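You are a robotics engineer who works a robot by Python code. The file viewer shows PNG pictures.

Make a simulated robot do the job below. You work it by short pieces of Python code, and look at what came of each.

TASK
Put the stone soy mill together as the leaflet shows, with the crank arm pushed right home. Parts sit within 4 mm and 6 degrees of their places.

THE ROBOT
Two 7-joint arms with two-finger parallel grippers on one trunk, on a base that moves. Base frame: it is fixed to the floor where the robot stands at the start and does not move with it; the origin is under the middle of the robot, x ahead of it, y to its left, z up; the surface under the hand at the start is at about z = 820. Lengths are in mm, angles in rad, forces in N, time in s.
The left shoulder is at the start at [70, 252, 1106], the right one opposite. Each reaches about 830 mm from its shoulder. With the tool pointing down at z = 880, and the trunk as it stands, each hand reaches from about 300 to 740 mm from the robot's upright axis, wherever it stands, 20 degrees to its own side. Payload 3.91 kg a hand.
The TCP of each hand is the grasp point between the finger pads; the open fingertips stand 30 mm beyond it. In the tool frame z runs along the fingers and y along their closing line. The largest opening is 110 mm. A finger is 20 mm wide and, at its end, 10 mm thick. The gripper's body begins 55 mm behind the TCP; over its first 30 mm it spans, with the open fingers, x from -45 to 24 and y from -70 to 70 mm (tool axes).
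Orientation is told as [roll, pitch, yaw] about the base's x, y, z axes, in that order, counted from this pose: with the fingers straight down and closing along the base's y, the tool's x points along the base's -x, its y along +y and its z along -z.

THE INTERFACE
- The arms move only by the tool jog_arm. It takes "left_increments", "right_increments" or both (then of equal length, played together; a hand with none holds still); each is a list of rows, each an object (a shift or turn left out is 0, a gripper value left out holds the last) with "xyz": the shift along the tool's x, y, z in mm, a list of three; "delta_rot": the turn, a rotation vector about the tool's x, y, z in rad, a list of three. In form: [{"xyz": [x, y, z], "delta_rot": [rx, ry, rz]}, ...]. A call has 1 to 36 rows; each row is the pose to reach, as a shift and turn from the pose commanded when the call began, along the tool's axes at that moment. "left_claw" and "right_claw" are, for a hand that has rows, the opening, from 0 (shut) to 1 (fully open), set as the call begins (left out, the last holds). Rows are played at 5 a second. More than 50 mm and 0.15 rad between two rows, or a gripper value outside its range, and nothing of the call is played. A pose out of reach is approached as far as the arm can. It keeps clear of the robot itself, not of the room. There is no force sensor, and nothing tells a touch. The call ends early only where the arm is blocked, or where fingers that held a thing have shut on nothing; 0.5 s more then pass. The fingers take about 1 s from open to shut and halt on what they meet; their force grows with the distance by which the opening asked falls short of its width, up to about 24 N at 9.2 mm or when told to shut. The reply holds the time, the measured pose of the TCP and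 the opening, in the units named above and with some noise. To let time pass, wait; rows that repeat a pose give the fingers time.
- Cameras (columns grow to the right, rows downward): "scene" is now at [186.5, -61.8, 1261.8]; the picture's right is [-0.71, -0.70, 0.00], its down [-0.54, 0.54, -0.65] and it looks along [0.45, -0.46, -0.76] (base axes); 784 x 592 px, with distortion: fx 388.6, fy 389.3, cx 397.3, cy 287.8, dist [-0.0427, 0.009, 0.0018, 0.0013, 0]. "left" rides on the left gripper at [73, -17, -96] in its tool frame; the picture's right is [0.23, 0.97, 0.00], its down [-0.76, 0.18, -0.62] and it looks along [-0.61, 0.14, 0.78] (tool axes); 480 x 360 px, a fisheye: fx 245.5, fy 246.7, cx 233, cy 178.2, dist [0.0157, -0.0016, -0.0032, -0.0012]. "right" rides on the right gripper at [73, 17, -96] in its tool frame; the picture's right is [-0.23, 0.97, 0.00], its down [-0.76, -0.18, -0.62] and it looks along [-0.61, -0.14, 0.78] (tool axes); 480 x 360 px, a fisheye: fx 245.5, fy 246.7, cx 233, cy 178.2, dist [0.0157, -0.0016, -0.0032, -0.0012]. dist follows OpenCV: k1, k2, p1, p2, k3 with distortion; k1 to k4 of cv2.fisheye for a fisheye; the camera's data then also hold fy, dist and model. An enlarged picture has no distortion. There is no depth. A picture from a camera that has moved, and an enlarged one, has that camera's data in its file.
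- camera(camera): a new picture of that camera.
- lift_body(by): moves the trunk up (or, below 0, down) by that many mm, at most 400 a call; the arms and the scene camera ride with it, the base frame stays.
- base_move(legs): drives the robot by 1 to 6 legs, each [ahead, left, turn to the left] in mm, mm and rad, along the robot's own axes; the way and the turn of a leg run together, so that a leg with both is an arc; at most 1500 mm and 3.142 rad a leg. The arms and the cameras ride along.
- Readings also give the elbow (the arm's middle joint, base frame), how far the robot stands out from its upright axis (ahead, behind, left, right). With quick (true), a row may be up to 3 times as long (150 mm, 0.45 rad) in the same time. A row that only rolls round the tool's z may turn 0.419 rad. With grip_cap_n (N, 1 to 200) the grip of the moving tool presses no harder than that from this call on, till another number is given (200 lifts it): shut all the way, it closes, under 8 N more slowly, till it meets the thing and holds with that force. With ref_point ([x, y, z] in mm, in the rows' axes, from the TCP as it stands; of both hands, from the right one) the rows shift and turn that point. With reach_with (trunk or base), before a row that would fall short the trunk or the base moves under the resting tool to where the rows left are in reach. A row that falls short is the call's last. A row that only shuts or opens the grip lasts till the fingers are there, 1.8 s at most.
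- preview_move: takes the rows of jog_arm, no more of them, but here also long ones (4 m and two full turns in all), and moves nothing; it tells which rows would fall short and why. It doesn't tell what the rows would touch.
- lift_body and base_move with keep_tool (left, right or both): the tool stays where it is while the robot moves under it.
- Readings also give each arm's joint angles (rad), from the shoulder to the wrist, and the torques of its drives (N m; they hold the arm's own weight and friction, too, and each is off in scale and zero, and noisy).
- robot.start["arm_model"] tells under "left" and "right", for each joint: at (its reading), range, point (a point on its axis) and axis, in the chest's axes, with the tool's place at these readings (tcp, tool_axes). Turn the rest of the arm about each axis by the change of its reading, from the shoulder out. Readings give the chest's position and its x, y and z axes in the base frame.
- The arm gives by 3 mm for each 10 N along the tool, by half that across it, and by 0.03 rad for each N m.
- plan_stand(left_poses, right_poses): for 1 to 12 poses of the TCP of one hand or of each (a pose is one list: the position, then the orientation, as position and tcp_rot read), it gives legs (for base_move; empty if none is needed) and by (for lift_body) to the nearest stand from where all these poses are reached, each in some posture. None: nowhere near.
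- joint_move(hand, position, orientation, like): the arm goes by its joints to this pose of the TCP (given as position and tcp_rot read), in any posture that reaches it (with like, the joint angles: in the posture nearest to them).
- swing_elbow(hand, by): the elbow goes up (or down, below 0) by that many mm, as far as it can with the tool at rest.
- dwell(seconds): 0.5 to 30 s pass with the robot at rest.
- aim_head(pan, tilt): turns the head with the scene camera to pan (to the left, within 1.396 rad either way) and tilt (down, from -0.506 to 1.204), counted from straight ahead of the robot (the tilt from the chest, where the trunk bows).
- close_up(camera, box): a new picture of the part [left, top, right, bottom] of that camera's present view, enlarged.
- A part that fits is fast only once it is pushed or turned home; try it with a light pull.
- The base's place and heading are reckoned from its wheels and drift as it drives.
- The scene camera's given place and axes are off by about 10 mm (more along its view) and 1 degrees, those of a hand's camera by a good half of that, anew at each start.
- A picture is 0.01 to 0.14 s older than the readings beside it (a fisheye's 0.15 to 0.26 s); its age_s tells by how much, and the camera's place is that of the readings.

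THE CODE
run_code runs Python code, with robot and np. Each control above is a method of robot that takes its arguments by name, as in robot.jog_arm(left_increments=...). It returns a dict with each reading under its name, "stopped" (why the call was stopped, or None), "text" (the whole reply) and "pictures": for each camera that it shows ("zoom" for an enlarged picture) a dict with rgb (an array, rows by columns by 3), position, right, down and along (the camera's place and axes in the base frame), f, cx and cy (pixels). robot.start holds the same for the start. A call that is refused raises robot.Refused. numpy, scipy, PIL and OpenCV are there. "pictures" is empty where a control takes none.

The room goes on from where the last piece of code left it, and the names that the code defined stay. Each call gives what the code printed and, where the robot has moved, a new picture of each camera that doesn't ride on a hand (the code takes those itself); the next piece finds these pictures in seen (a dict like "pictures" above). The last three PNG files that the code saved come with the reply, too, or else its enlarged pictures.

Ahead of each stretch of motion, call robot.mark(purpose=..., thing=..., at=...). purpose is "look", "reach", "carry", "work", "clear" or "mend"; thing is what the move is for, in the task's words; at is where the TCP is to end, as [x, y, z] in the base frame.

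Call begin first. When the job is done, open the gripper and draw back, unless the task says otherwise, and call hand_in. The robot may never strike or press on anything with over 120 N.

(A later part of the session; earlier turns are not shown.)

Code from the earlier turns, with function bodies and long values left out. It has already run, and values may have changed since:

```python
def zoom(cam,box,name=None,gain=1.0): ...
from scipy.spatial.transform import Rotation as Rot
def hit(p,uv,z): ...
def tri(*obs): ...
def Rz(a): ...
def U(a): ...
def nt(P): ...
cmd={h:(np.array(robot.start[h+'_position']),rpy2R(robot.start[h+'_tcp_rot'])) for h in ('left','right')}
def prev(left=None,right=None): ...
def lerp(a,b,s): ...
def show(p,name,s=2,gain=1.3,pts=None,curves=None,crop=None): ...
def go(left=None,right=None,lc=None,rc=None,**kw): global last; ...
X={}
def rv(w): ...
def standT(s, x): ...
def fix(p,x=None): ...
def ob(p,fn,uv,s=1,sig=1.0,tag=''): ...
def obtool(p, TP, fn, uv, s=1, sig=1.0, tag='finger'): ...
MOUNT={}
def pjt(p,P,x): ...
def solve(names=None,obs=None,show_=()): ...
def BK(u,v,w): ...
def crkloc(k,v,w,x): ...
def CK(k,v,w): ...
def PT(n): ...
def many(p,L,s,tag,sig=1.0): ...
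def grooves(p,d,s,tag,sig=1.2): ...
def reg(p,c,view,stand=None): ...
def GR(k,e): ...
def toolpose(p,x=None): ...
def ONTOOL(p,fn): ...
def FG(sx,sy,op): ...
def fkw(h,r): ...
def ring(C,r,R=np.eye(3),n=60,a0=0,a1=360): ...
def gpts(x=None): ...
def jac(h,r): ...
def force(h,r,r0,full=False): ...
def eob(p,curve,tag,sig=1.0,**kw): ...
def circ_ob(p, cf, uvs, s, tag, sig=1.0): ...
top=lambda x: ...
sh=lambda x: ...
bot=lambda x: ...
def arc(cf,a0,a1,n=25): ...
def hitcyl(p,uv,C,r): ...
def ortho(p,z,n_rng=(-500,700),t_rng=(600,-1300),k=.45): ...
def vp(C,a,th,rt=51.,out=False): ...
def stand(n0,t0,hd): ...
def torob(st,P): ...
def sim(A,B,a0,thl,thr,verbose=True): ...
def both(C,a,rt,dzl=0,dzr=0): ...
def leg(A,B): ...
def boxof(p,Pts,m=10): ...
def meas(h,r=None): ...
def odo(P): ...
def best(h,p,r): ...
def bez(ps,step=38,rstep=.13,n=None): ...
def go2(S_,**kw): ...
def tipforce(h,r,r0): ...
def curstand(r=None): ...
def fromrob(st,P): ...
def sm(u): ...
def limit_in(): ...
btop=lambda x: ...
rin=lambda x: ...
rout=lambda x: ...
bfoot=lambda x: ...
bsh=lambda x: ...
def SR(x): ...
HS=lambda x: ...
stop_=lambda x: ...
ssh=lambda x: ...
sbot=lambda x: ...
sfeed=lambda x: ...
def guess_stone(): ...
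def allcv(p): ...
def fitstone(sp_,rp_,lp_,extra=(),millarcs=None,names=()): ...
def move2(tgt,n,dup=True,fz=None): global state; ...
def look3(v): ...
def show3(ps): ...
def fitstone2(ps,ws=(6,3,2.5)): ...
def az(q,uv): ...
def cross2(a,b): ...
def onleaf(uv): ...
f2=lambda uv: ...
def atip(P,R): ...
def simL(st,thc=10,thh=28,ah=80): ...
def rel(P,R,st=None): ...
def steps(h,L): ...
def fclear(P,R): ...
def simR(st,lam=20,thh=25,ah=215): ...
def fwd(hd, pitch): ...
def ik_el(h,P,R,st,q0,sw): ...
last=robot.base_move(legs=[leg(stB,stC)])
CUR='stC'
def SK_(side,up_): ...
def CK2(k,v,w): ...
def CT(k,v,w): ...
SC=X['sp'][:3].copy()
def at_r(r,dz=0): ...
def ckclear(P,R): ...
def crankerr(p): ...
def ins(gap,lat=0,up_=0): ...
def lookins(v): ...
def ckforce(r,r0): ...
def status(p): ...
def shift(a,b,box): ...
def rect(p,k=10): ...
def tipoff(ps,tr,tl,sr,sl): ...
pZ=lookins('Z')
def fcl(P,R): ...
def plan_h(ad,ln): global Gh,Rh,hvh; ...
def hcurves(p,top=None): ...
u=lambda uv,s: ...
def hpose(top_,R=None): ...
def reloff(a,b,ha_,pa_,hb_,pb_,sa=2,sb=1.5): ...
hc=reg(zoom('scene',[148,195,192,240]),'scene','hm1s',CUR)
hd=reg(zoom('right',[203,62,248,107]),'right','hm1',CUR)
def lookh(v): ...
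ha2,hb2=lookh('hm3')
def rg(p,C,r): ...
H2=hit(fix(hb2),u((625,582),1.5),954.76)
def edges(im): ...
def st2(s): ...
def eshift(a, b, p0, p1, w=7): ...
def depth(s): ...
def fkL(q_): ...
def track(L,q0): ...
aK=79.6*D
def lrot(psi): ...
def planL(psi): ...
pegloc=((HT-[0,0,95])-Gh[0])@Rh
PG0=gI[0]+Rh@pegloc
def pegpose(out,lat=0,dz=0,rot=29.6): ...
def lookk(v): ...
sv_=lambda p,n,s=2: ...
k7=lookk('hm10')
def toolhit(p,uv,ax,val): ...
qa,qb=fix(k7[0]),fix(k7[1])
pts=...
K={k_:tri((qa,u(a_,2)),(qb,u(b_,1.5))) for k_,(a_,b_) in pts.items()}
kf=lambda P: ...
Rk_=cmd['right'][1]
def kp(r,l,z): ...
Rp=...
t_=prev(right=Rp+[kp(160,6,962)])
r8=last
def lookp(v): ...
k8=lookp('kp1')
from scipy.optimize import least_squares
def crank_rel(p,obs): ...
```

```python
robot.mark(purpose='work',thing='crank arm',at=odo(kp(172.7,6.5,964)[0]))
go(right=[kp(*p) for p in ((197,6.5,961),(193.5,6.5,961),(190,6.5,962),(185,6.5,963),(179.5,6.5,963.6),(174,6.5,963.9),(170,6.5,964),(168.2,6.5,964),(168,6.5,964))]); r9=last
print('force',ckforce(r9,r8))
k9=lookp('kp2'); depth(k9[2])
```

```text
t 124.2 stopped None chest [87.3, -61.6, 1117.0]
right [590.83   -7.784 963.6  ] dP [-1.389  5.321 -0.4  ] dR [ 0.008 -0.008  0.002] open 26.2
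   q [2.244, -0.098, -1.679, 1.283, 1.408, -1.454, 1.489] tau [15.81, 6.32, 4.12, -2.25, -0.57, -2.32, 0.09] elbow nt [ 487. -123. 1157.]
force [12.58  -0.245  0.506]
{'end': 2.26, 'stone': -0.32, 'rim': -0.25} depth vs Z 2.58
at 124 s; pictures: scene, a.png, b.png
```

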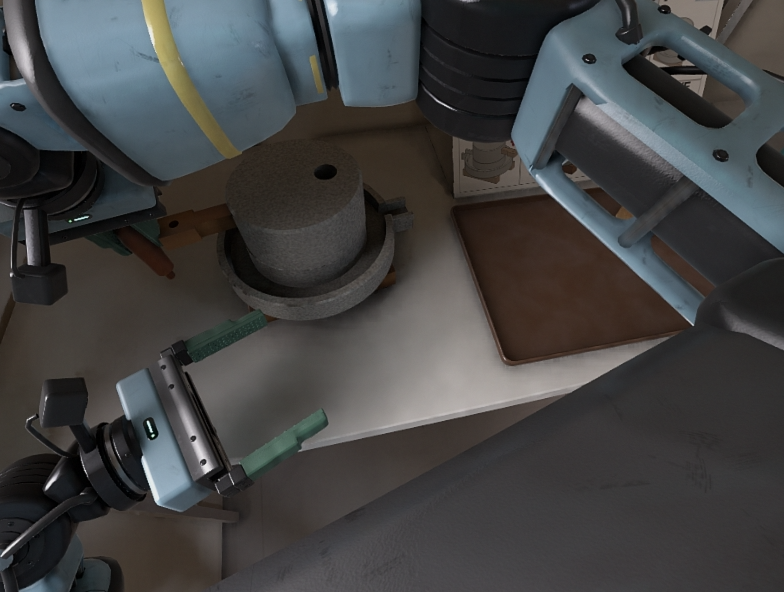

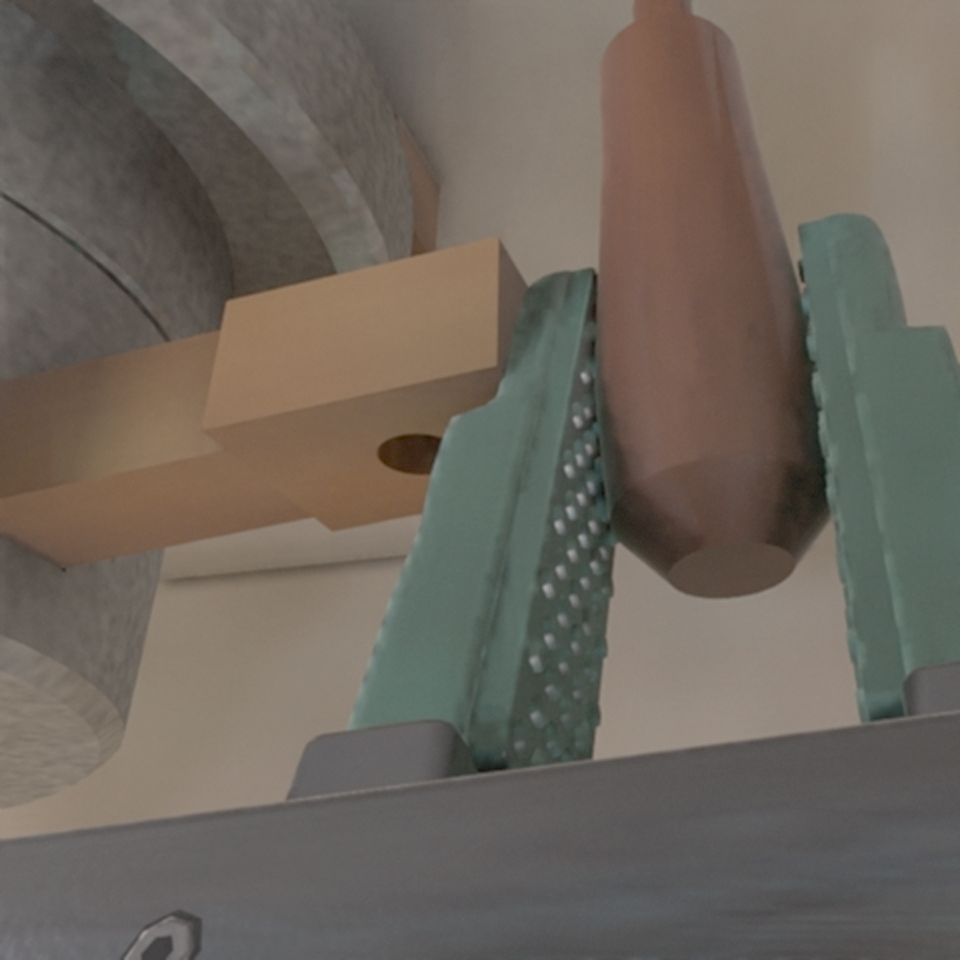

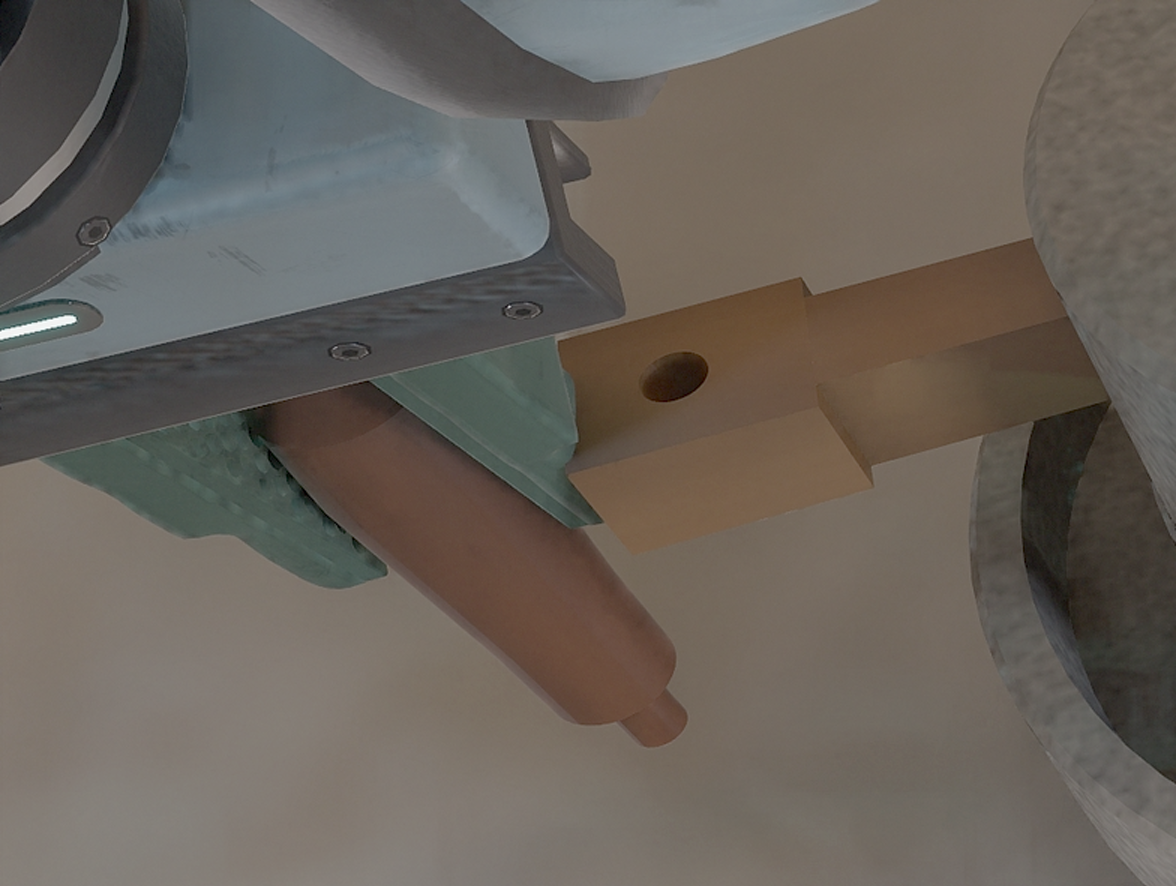

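```python
def depth2(s):
    q=fix(pZ[3]); Rs,ts=standT(CUR,X); dpos=Rs@(np.array(s['position'])-pZ[3]['position'])
    c0=np.array([431,427])/1.5; sh_,v=shift(pZ[3],s,(268,269,308,300)); d=Rz(-aK)@(hit(q,c0+sh_,955-dpos[2])+dpos-hit(q,c0,955))
    f0=np.array([1100,208])/1.5; sf,v2=shift(pZ[3],s,(685,100,775,170)); df=Rz(-aK)@(hit(q,f0+sf,971-dpos[2])+dpos-hit(q,f0,971))
    b0=np.array([480,500]); sb,v3=shift(pZ[3],s,(440,440,520,560)); db=Rz(-aK)@(hit(q,b0+sb,880-dpos[2])+dpos-hit(q,b0,880))
    print('hole (out,lat)',d[:2].round(2),v,'feed',df[:2].round(2),v2,'bowl',db[:2].round(2),v3,'depth vs Z',round(df[0]-d[0],2))
for n_ in 'TWY': depth2(globals()['p'+n_][3])
depth2(k9[2])
go(right=[kp(r_,6.5,964) for r_ in (165.5,163,161.2,160.6,160.5)]); r10=last
print('force',ckforce(r10,r8))
k10=lookp('kp3'); depth2(k10[2])
```

```text
hole (out,lat) [ 0.04 -1.85] 0.99 feed [0.51 0.  ] 0.99 bowl [ 1.1  -0.72] 0.99 depth vs Z 0.47
hole (out,lat) [-0.41 -0.03] 0.98 feed [0.38 0.04] 0.99 bowl [ 0.95 -0.63] 1.0 depth vs Z 0.79
hole (out,lat) [-0.73  0.67] 0.99 feed [-0.11  0.09] 0.99 bowl [-0.53  0.32] 0.99 depth vs Z 0.62
hole (out,lat) [-0.94  1.28] 0.96 feed [0.17 0.22] 0.97 bowl [ 0.36 -0.25] 0.99 depth vs Z 1.11
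t 125.6 stopped None chest [88.4, -60.6, 1118.2]
right [588.622  -8.459 963.4  ] dP [-2.243 12.022 -0.6  ] dR [ 0.021 -0.011  0.013] open 26.0
   q [2.244, -0.077, -1.672, 1.316, 1.405, -1.445, 1.496] tau [15.97, 11.36, 1.18, -3.29, -0.63, -4.97, 0.12] elbow nt [ 488. -129. 1158.]
force [26.483 -0.771  0.156]
hole (out,lat) [-1.16  2.1 ] 0.96 feed [-0.16  0.03] 0.98 bowl [ 0.41 -0.45] 0.99 depth vs Z 1.01
at 126 s; pictures: scene, a.png, b.png
```

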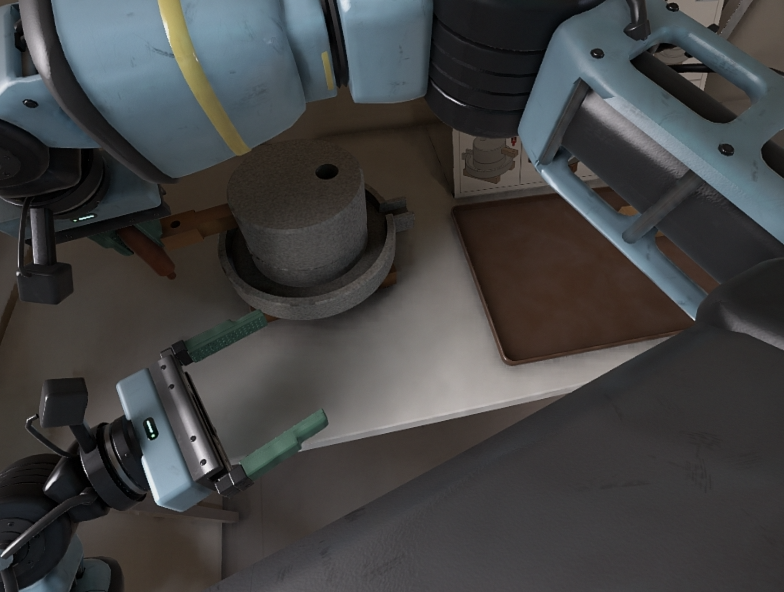

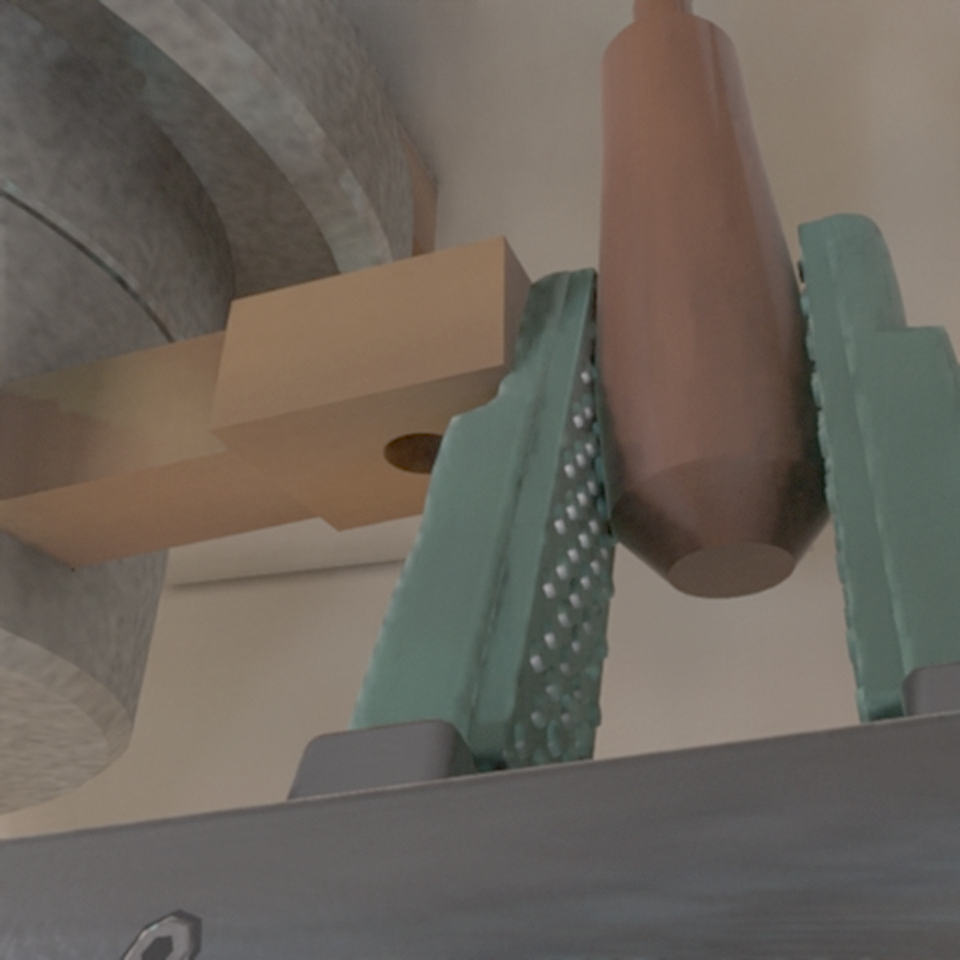

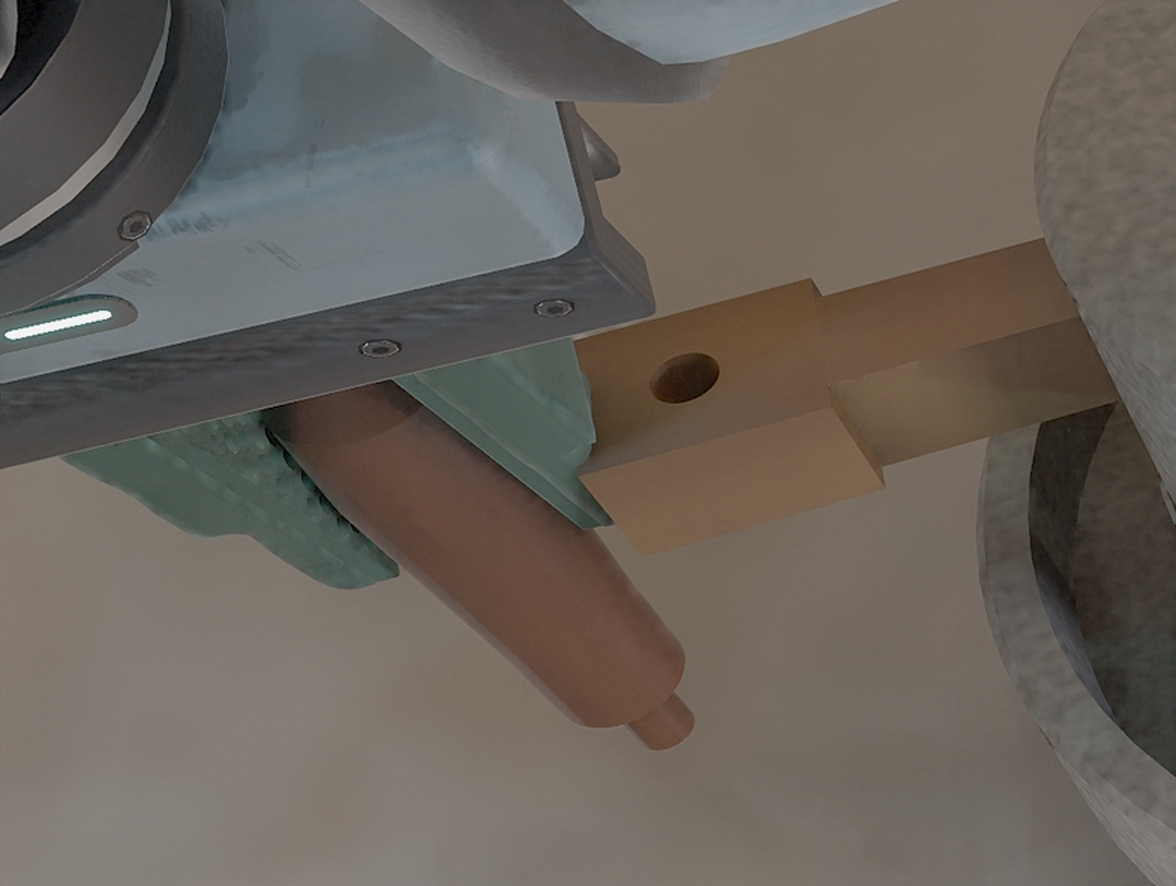

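```python
go(right=[kp(r_,6.3,964) for r_ in (158.3,157.2)]); r11=last
print('force',ckforce(r11,r8))
s11=reg(zoom('scene',[90,130,330,330]),'scene','kp4s',CUR); depth2(s11)
# handle's present lean in the grip -> take it out with the hand
Rfix=Rot.from_rotvec(U(aK+np.pi/2)*-0.030+U(aK)*0.012).as_matrix(); Rv=Rfix@Rk_
pegloc2=pegloc+Rk_.T@(U(aK)*-2.2+U(aK+np.pi/2)*-0.9); ringloc=np.array([0,0,12.])
print('axis',Rz(-aK)@(Rv@(pegloc2-ringloc)))
def pg2(dz,o=0,l=0): return PG0+U(aK)*(o+0.2)+U(aK+np.pi/2)*(l+1.5)+[0,0,dz]-Rv@pegloc2,Rv
hv=pg2(21); e_=kf(hv[0]); print(e_)
Rp=[kp(*p) for p in ((163,6.3,964),(170,6.3,964),(178,6.3,966),(181,6.3,982),(180,6,1008),(174,5.5,1034))]
Rp+=[(kp(r_,l_,z_)[0],lerp((hv[0],Rk_),hv,s_)[1]) for r_,l_,z_,s_ in ((162,5,1053,.3),(147,4.5,1058,.6),(136,e_[1],1056,.9),(e_[0]+.5,e_[1],1051,1))]+[pg2(21.5),hv]
t_=prev(right=Rp+[pg2(-10)]); assert t_.startswith('every'),t_
robot.mark(purpose='carry',thing='handle',at=odo(pg2(-6)[0]))
go(right=Rp); r12=last
ha6,hb6=lookh('hn1'); s12=reg(zoom('scene',[90,130,330,330]),'scene','hn1s',CUR); depth(s12)
k12=reg(zoom('scene',[85,130,215,260]),'scene','hn1s',CUR); show(k12,'c.png',1.5,1.8);
```

```text
t 126.3 stopped None chest [88.3, -60.9, 1118.2]
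right [587.49  -11.347 966.7  ] dP [-2.976 12.416  2.7  ] dR [ 0.019 -0.011  0.01 ] open 26.0
   q [2.246, -0.066, -1.67, 1.332, 1.405, -1.449, 1.501] tau [16.58, 10.95, 1.98, -2.85, -0.59, -4.73, 0.08] elbow nt [ 488. -130. 1159.]
force [25.299 -1.436 -1.375]
hole (out,lat) [-5.21  2.31] 0.95 feed [-4.13 -0.05] 0.96 bowl [-3.1  -0.75] 0.98 depth vs Z 1.08
axis [ -0.099  -0.06  -70.04 ]
[ 133.2    4.4 1048.2]
t 128.9 stopped None chest [87.8, -62.4, 1118.7]
right [ 587.686  -48.151 1048.6  ] dP [-0.319 -0.432  0.392] dR [ 0.    -0.004 -0.005] open 26.2
   q [2.351, 0.023, -1.56, 1.356, 1.499, -1.567, 1.433] tau [17.63, 1.87, 7.39, -1.04, -0.41, 0.08, 0.08] elbow nt [ 494. -159. 1198.]
{'end': 1.45, 'stone': 0.47, 'rim': 3.93} depth vs Z 0.98
at 129 s; pictures: scene, a.png, b.png, c.png
```

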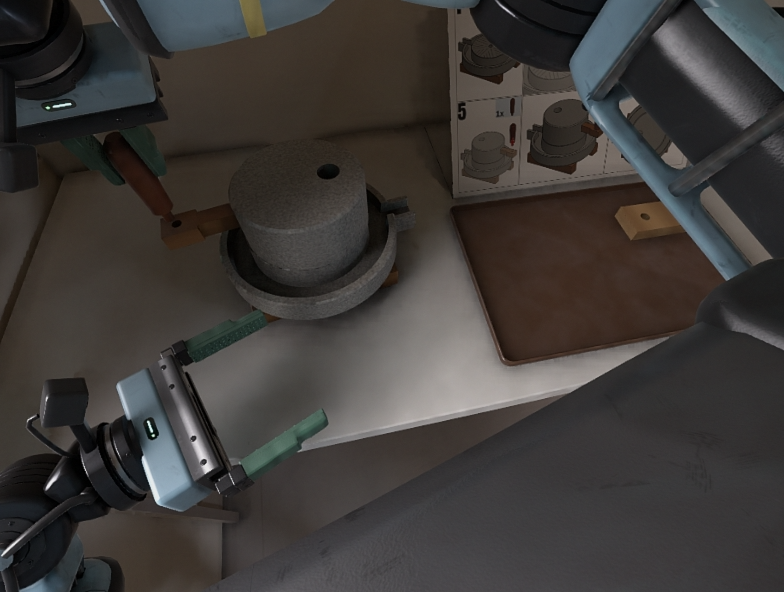

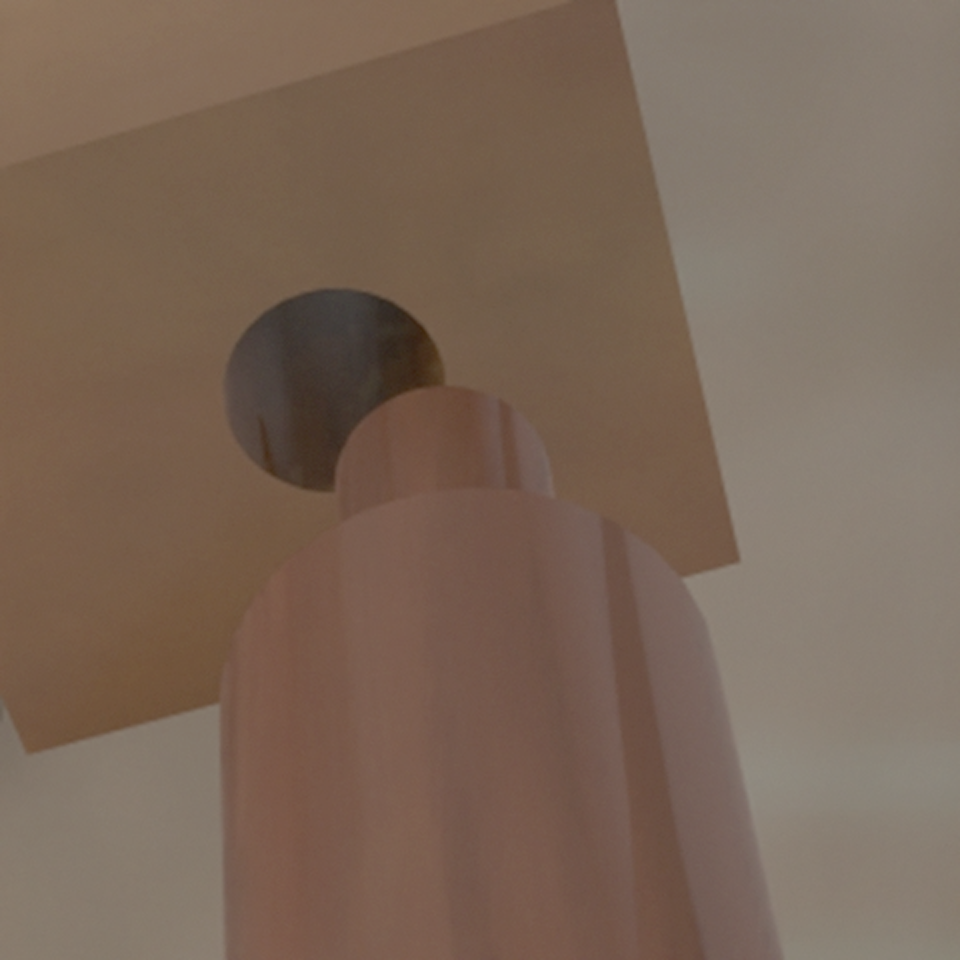

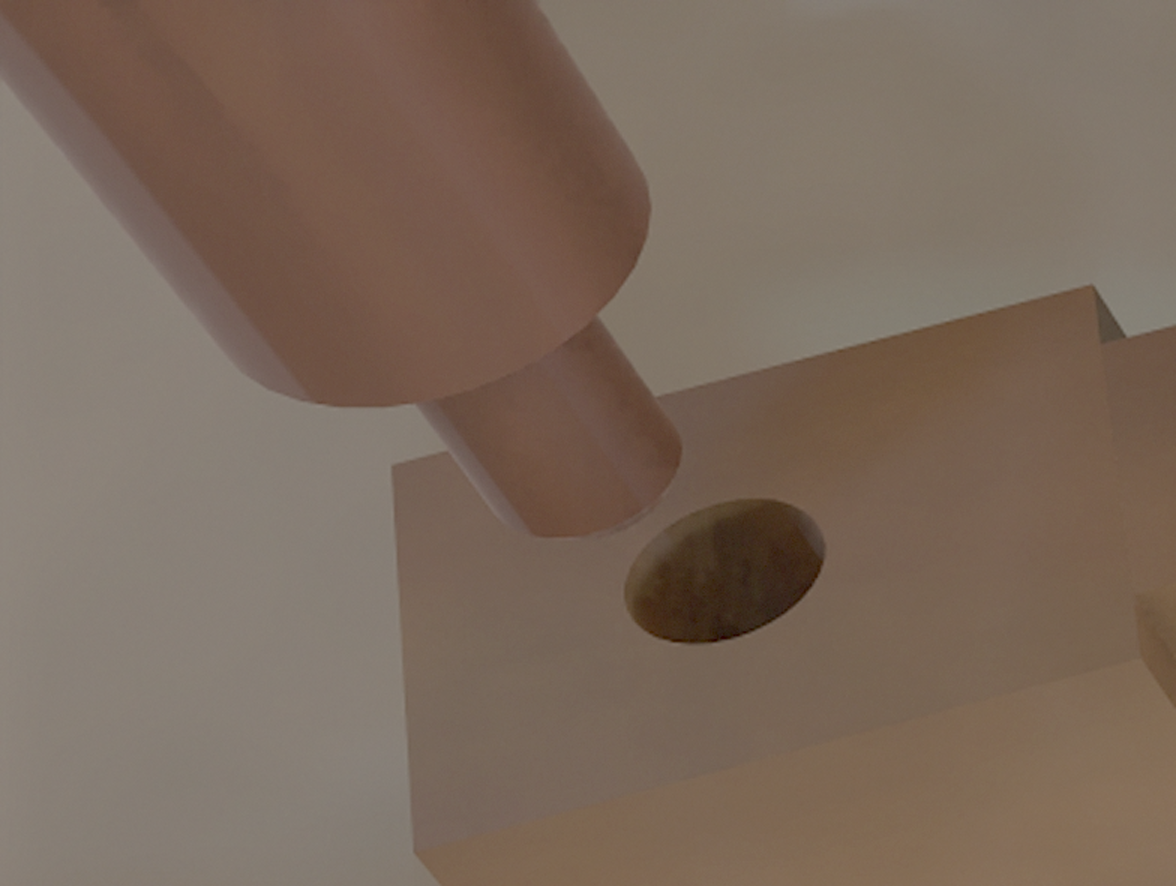

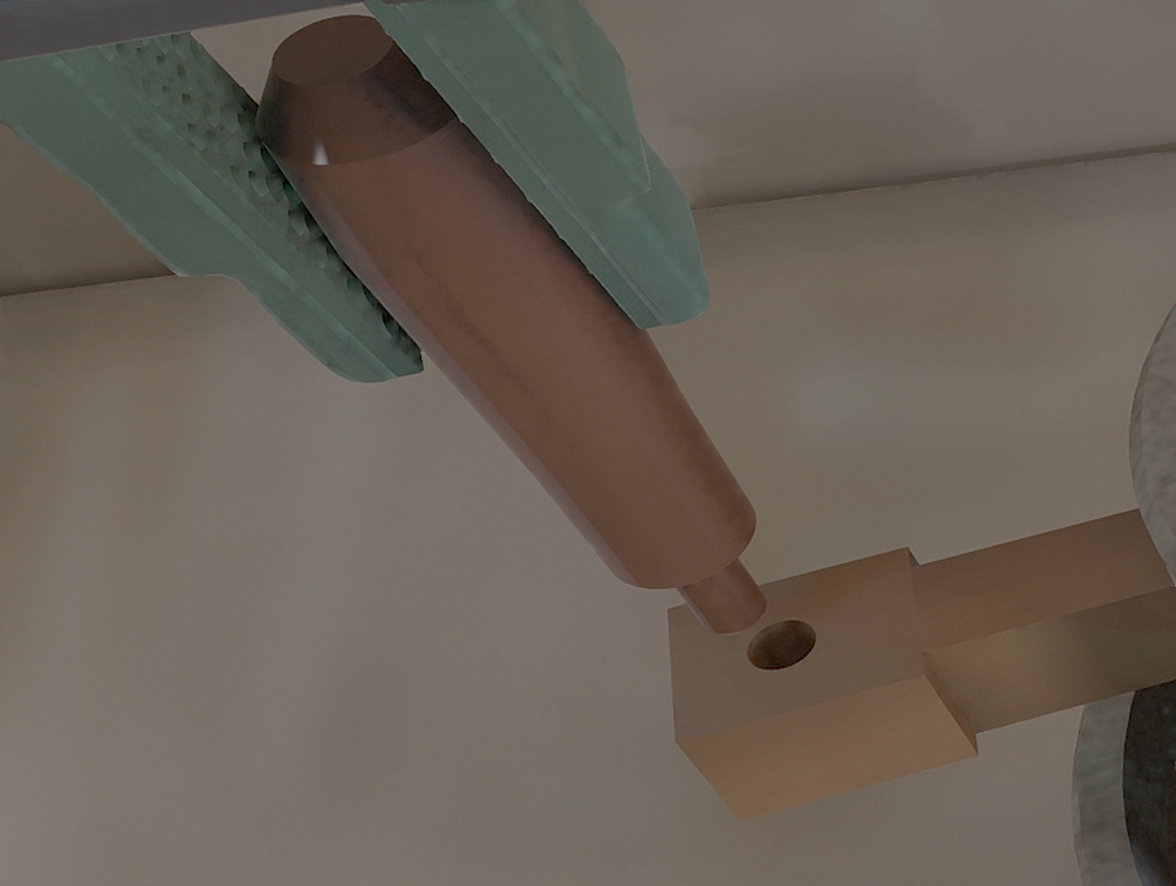

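```python
depth2(s12)
def sideoff(a,b,ha_,pa_,hb_,pb_):
    A_=[];y_=[];info=[]
    for p,h_,p_,s_ in ((a,ha_,pa_,2),(b,hb_,pb_,1.5)):
        q_=fix(p); H=hit(q_,u(h_,s_),954.7); d0=hit(q_,u(p_,s_),954.7)-H; d1_=hit(q_,u(p_,s_),955.7)-H-d0
        n_=np.array([-d1_[1],d1_[0]]); n_/=np.linalg.norm(n_); A_.append(n_); y_.append(n_@d0[:2]); info.append((d0,d1_))
    xy=np.linalg.solve(A_,y_); zs=[(xy-d0[:2])@d1_[:2]/(d1_[:2]@d1_[:2]) for d0,d1_ in info]
    f_=lambda w:np.r_[(info[0][0]+info[0][1]*(w[2]+1.5))[:2]-w[:2],(info[1][0]+info[1][1]*w[2])[:2]-w[:2]]
    s_=least_squares(f_,[0,0,5.]); print('side only',xy,zs,'all',s_.x,s_.fun,'(out,lat)',Rz(-aK)@s_.x); return s_.x
sideoff(hd,hc,(455,241),(491,451),(625,582),(449,379))
d6=sideoff(ha6,hb6,(335,390),(442,486),(725,571),(586,468))
qq=fix(k12); Hh=hit(qq,u((782,645),1.5),954.7); tp=hit(qq,u((333,49),1.5),954.7+d6[2]+102); print('top rel peg',Rz(-aK)@(tp-Hh-d6))
```

```text
hole (out,lat) [-5.54  1.41] 0.97 feed [-4.73 -0.19] 0.99 bowl [-4.46 -0.11] 0.98 depth vs Z 0.81
side only [-0.001  1.234] [np.float64(17.93794757736643), np.float64(16.515447925313197)] all [-0.017  1.254 16.513] [-0.019  0.02   0.019 -0.02 ] (out,lat) [ 1.231  0.243 16.513]
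side only [3.851 3.415] [np.float64(4.760639100418021), np.float64(6.50817393811002)] all [1.134 3.819 8.278] [-0.575  0.75   0.575 -0.75 ] (out,lat) [ 3.961 -0.426  8.278]
top rel peg [ -1.201   1.634 102.   ]
at 129 s; pictures: none, as the robot has not moved
```

```python
go(right=[pg2(19,-2.5),pg2(16.2,-4.3),pg2(16,-4.4)]); r13=last
ha7,hb7=lookh('hn2')
```

```text
t 129.7 stopped None chest [87.9, -62.4, 1118.7]
right [ 587.03   -53.244 1042.6  ] dP [-0.18  -1.198 -0.608] dR [ 0.    -0.004 -0.005] open 26.2
   q [2.342, 0.037, -1.566, 1.377, 1.491, -1.56, 1.442] tau [16.93, 0.8, 7.19, -1.64, -0.48, 0.13, 0.05] elbow nt [ 495. -163. 1193.]
at 130 s; pictures: scene, a.png, b.png
```

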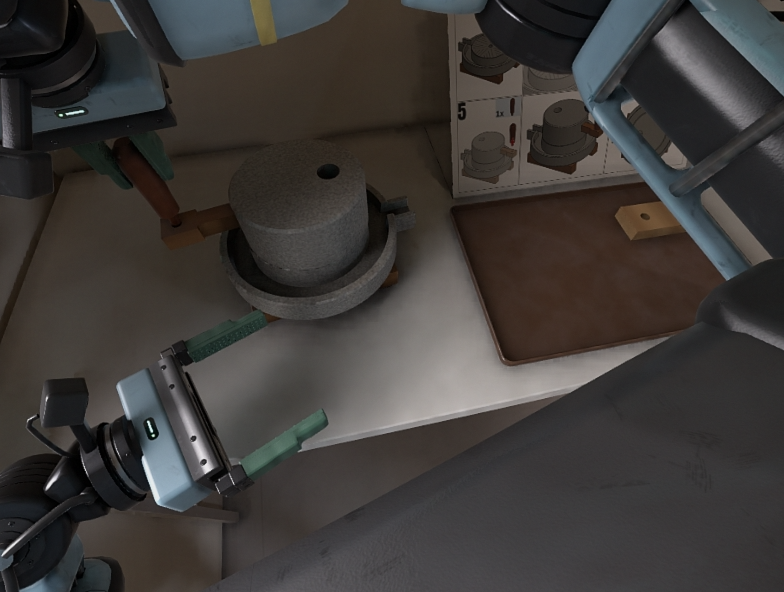

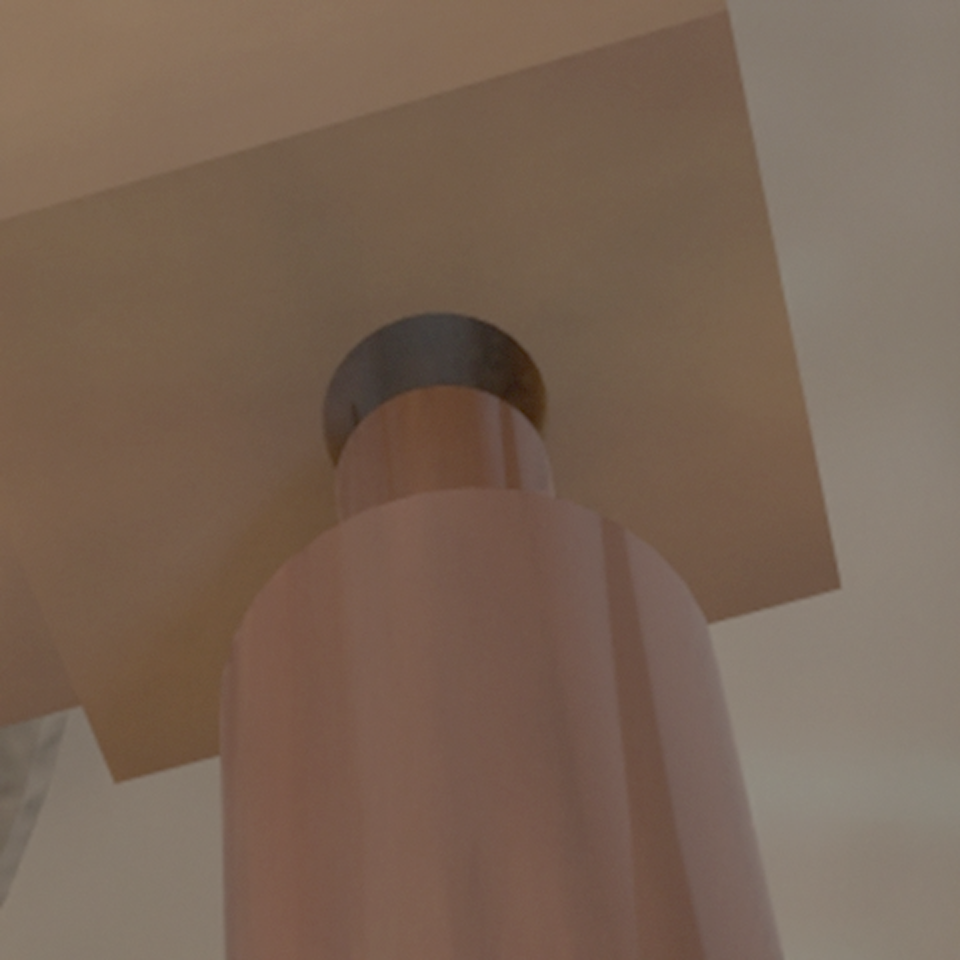

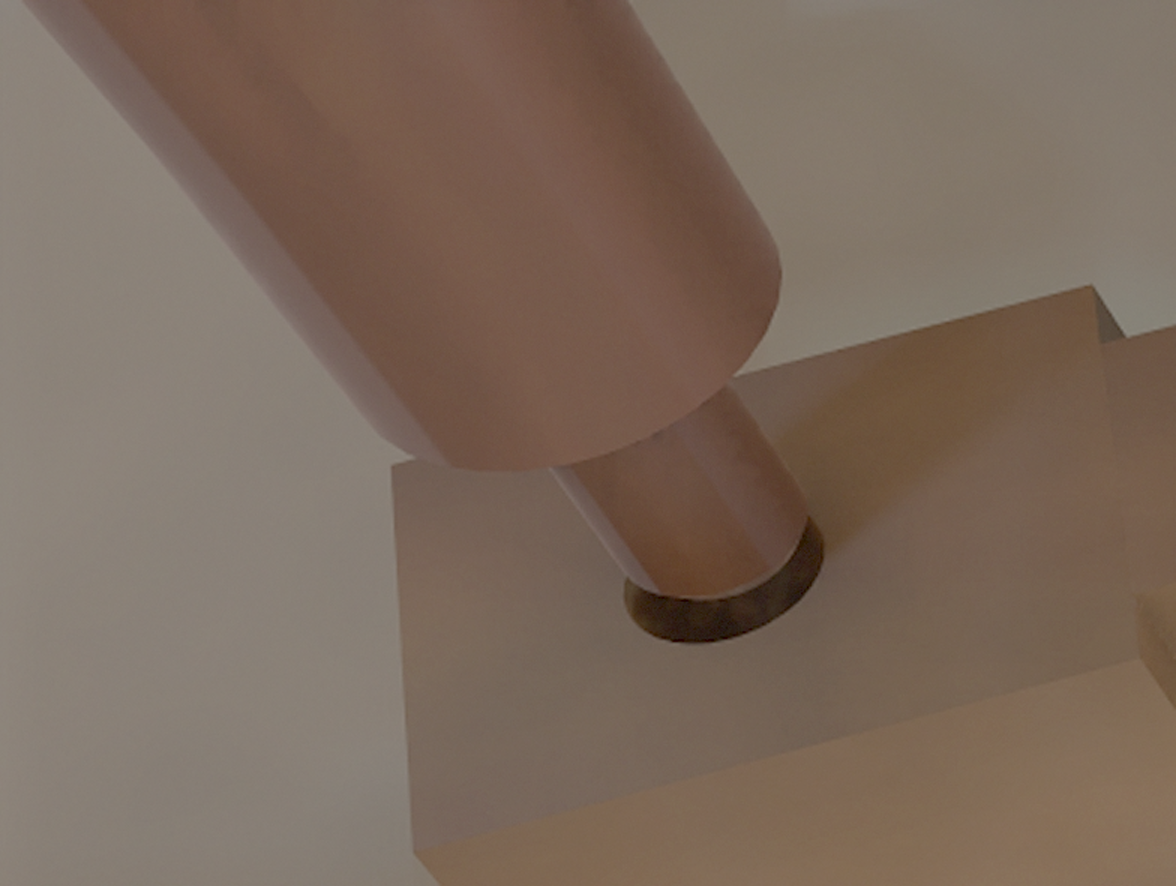

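```python
d7=sideoff(ha7,hb7,(435,416),(442,486),(725,571),(714,529))
def ringfit(a,b,ha_,hb_,pa,pb,r=None):
    qa,qb=fix(a),fix(b); Ha=hit(qa,u(ha_,2),954.7); Hb=hit(qb,u(hb_,1.5),954.7)
    def f_(w):
        rr=w[3] if r is None else r
        return np.r_[[np.linalg.norm((hit(qa,u(v,2),954.7+w[2])-Ha)[:2]-w[:2])-rr for v in pa],[np.linalg.norm((hit(qb,u(v,1.5),954.7+w[2])-Hb)[:2]-w[:2])-rr for v in pb],(w[3]-11)*.01]
    s_=least_squares(f_,[0,0,20,11.]); print('(out,lat,up)',Rz(-aK)@s_.x[:3],'r',s_.x[3],s_.fun.round(2)); return s_.x
pa=[(470,487),(341,522),(553,497),(605,516),(262,590),(235,638),(690,588),(708,625)]; pb=[(781,272),(772,318),(736,375),(655,435),(550,467),(510,471),(435,463),(410,456)]
ringfit(ha7,hb7,(435,416),(725,571),pa,pb); ringfit(ha7,hb7,(435,416),(725,571),pa,pb,11);
ringfit(ha2,hb2,(490,400),(625,582),[(510,462),(385,492),(603,472),(325,532),(268,620),(736,562),(753,600)],[(666,310),(643,384),(610,425),(530,476),(435,508),(380,513),(296,495)]);
```

```text
side only [ 1.415 -0.568] [np.float64(3.1258079960516802), np.float64(1.7293487534498655)] all [ 1.327 -0.555  1.788] [-0.018  0.024  0.018 -0.024] (out,lat) [-0.306 -1.406  1.788]
(out,lat,up) [-0.139 -2.429 17.065] r 10.741383794779221 [-0.33 -0.15 -0.39 -0.33  0.08  0.24 -0.05  0.03 -0.09 -0.14 -0.    0.16  0.1   0.15  0.28  0.44 -0.  ]
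(out,lat,up) [-0.155 -2.626 17.203] r 11.0 [-0.3  -0.14 -0.39 -0.37  0.01  0.11 -0.21 -0.19 -0.3  -0.23  0.01  0.25  0.19  0.22  0.27  0.39  0.  ]
(out,lat,up) [-0.115 -0.041 17.448] r 10.305344122288831 [-1.14 -0.8  -0.93 -0.39  0.31  0.09  0.32 -0.21 -0.15  0.08  0.2   0.66  0.88  1.09 -0.01]
at 130 s; pictures: none, as the robot has not moved
```

```python
last=robot.dwell(seconds=0.5); r13=last
ha8,hb8=lookh('hn3'); print(shift(ha7,ha8,(380,260,440,310)),shift(hb7,hb8,(480,160,540,240)),ha8.get('age_s'),hb8.get('age_s'))
```

```text
(array([3.5, 7.1]), 1.0) (array([-1.9, -0.2]), 1.0) 0.181 0.017
at 130 s; pictures: scene, a.png, b.png
```

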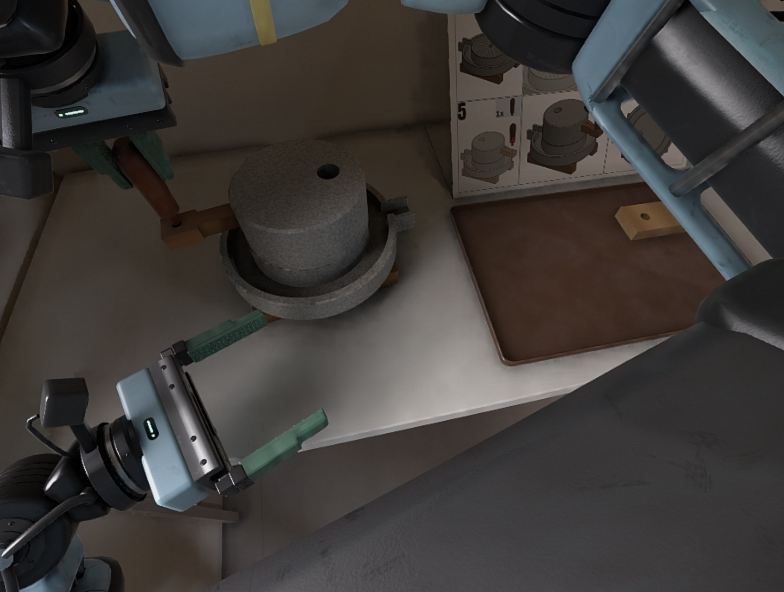

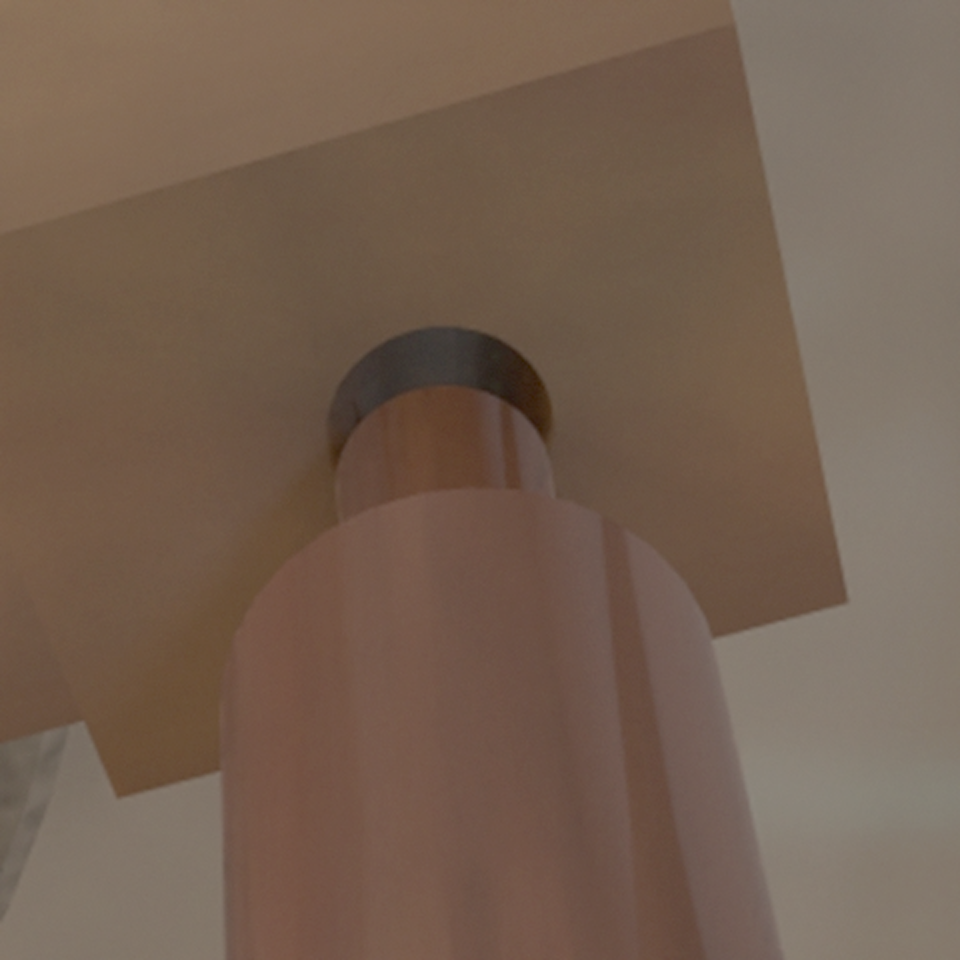

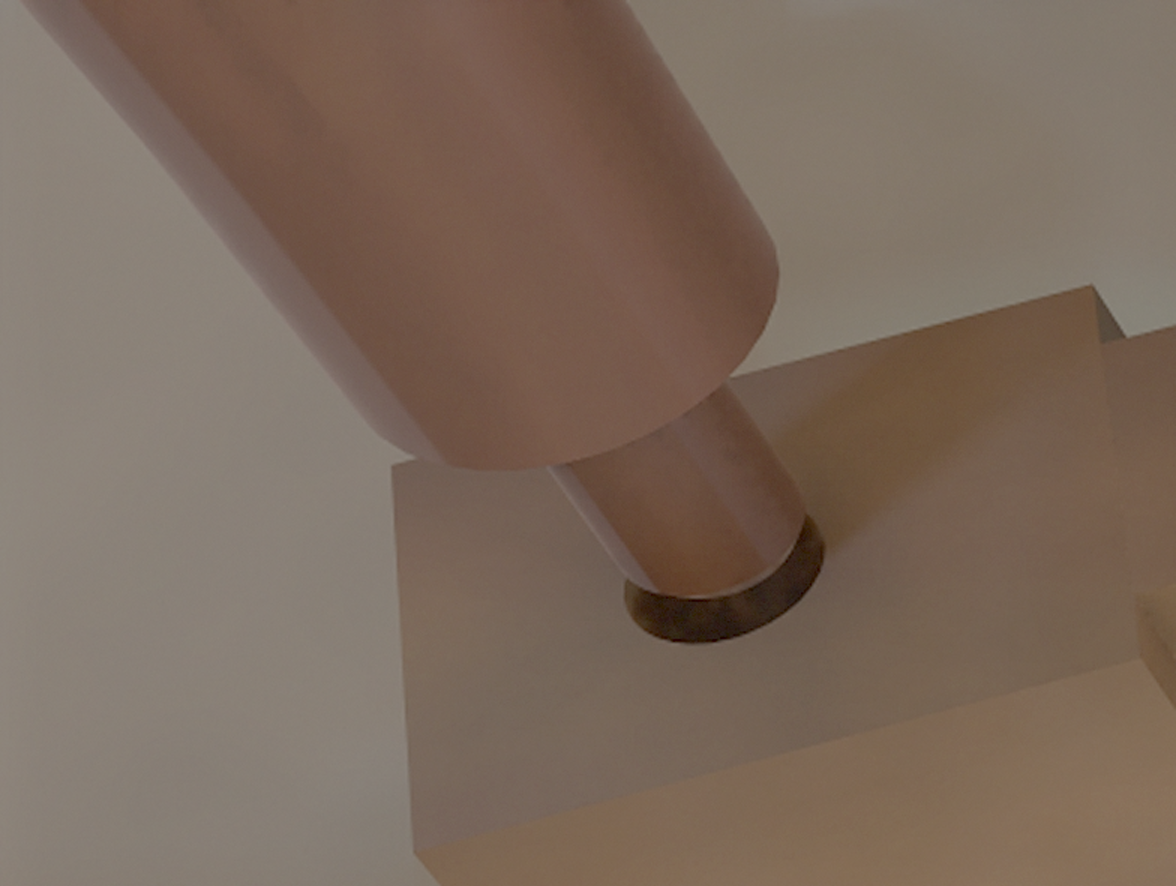

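```python
d8=sideoff(ha8,hb8,(441,429),(442,486),(725,571),(711,528))
pb2=[(x_-3,y_-.3) for x_,y_ in pb]
ringfit(ha8,hb8,(441,429),(725,571),pa,pb2);
```

```text
side only [ 0.787 -0.565] [np.float64(2.9655370311868188), np.float64(2.39499621521145)] all [-0.006 -0.446  2.924] [-0.166  0.214  0.166 -0.214] (out,lat) [-0.44  -0.075  2.924]
(out,lat,up) [-0.275 -1.209 18.214] r 10.856223672630602 [-0.11 -0.03 -0.17 -0.13  0.03  0.09  0.02  0.03 -0.06 -0.09  0.03  0.14 -0.01  0.01  0.06  0.19 -0.  ]
at 130 s; pictures: none, as the robot has not moved
```

```python
oo,ll=-4.2,0.6
robot.mark(purpose='work',thing='handle',at=odo(pg2(-3,oo,ll)[0]))
go(right=[pg2(z_,oo,ll) for z_ in (15.3,13.8,11.5,9)]); r14=last
F_=ckforce(r14,r13); print('force',F_)
if F_[2]<4:
    go(right=[pg2(z_,oo,ll) for z_ in (5.5,2,-1,-2.8,-3.4,-3.5)]); r15=last; print('force',ckforce(r15,r13))
ha9,hb9=lookh('hn4')
```

```text
t 131.4 stopped None chest [87.8, -62.4, 1118.7]
right [ 586.058  -50.734 1036.1  ] dP [-0.599  1.008 -0.108] dR [ 0.    -0.004 -0.005] open 26.2
   q [2.33, 0.037, -1.571, 1.386, 1.48, -1.553, 1.45] tau [16.9, 1.72, 7.21, -1.11, -0.47, 0.14, 0.08] elbow nt [ 491. -162. 1191.]
force [-0.106  0.317  0.392]
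t 132.9 stopped None chest [87.7, -62.4, 1118.7]
right [ 586.15   -51.435 1024.1  ] dP [-0.507  0.307  0.392] dR [-0.001  0.    -0.006] open 26.2
   q [2.311, 0.038, -1.58, 1.393, 1.466, -1.543, 1.457] tau [16.6, 1.03, 7.68, -1.66, -0.64, 0.17, 0.09] elbow nt [ 495. -165. 1184.]
force [-0.441  0.984 -0.147]
at 133 s; pictures: scene, a.png, b.png
```

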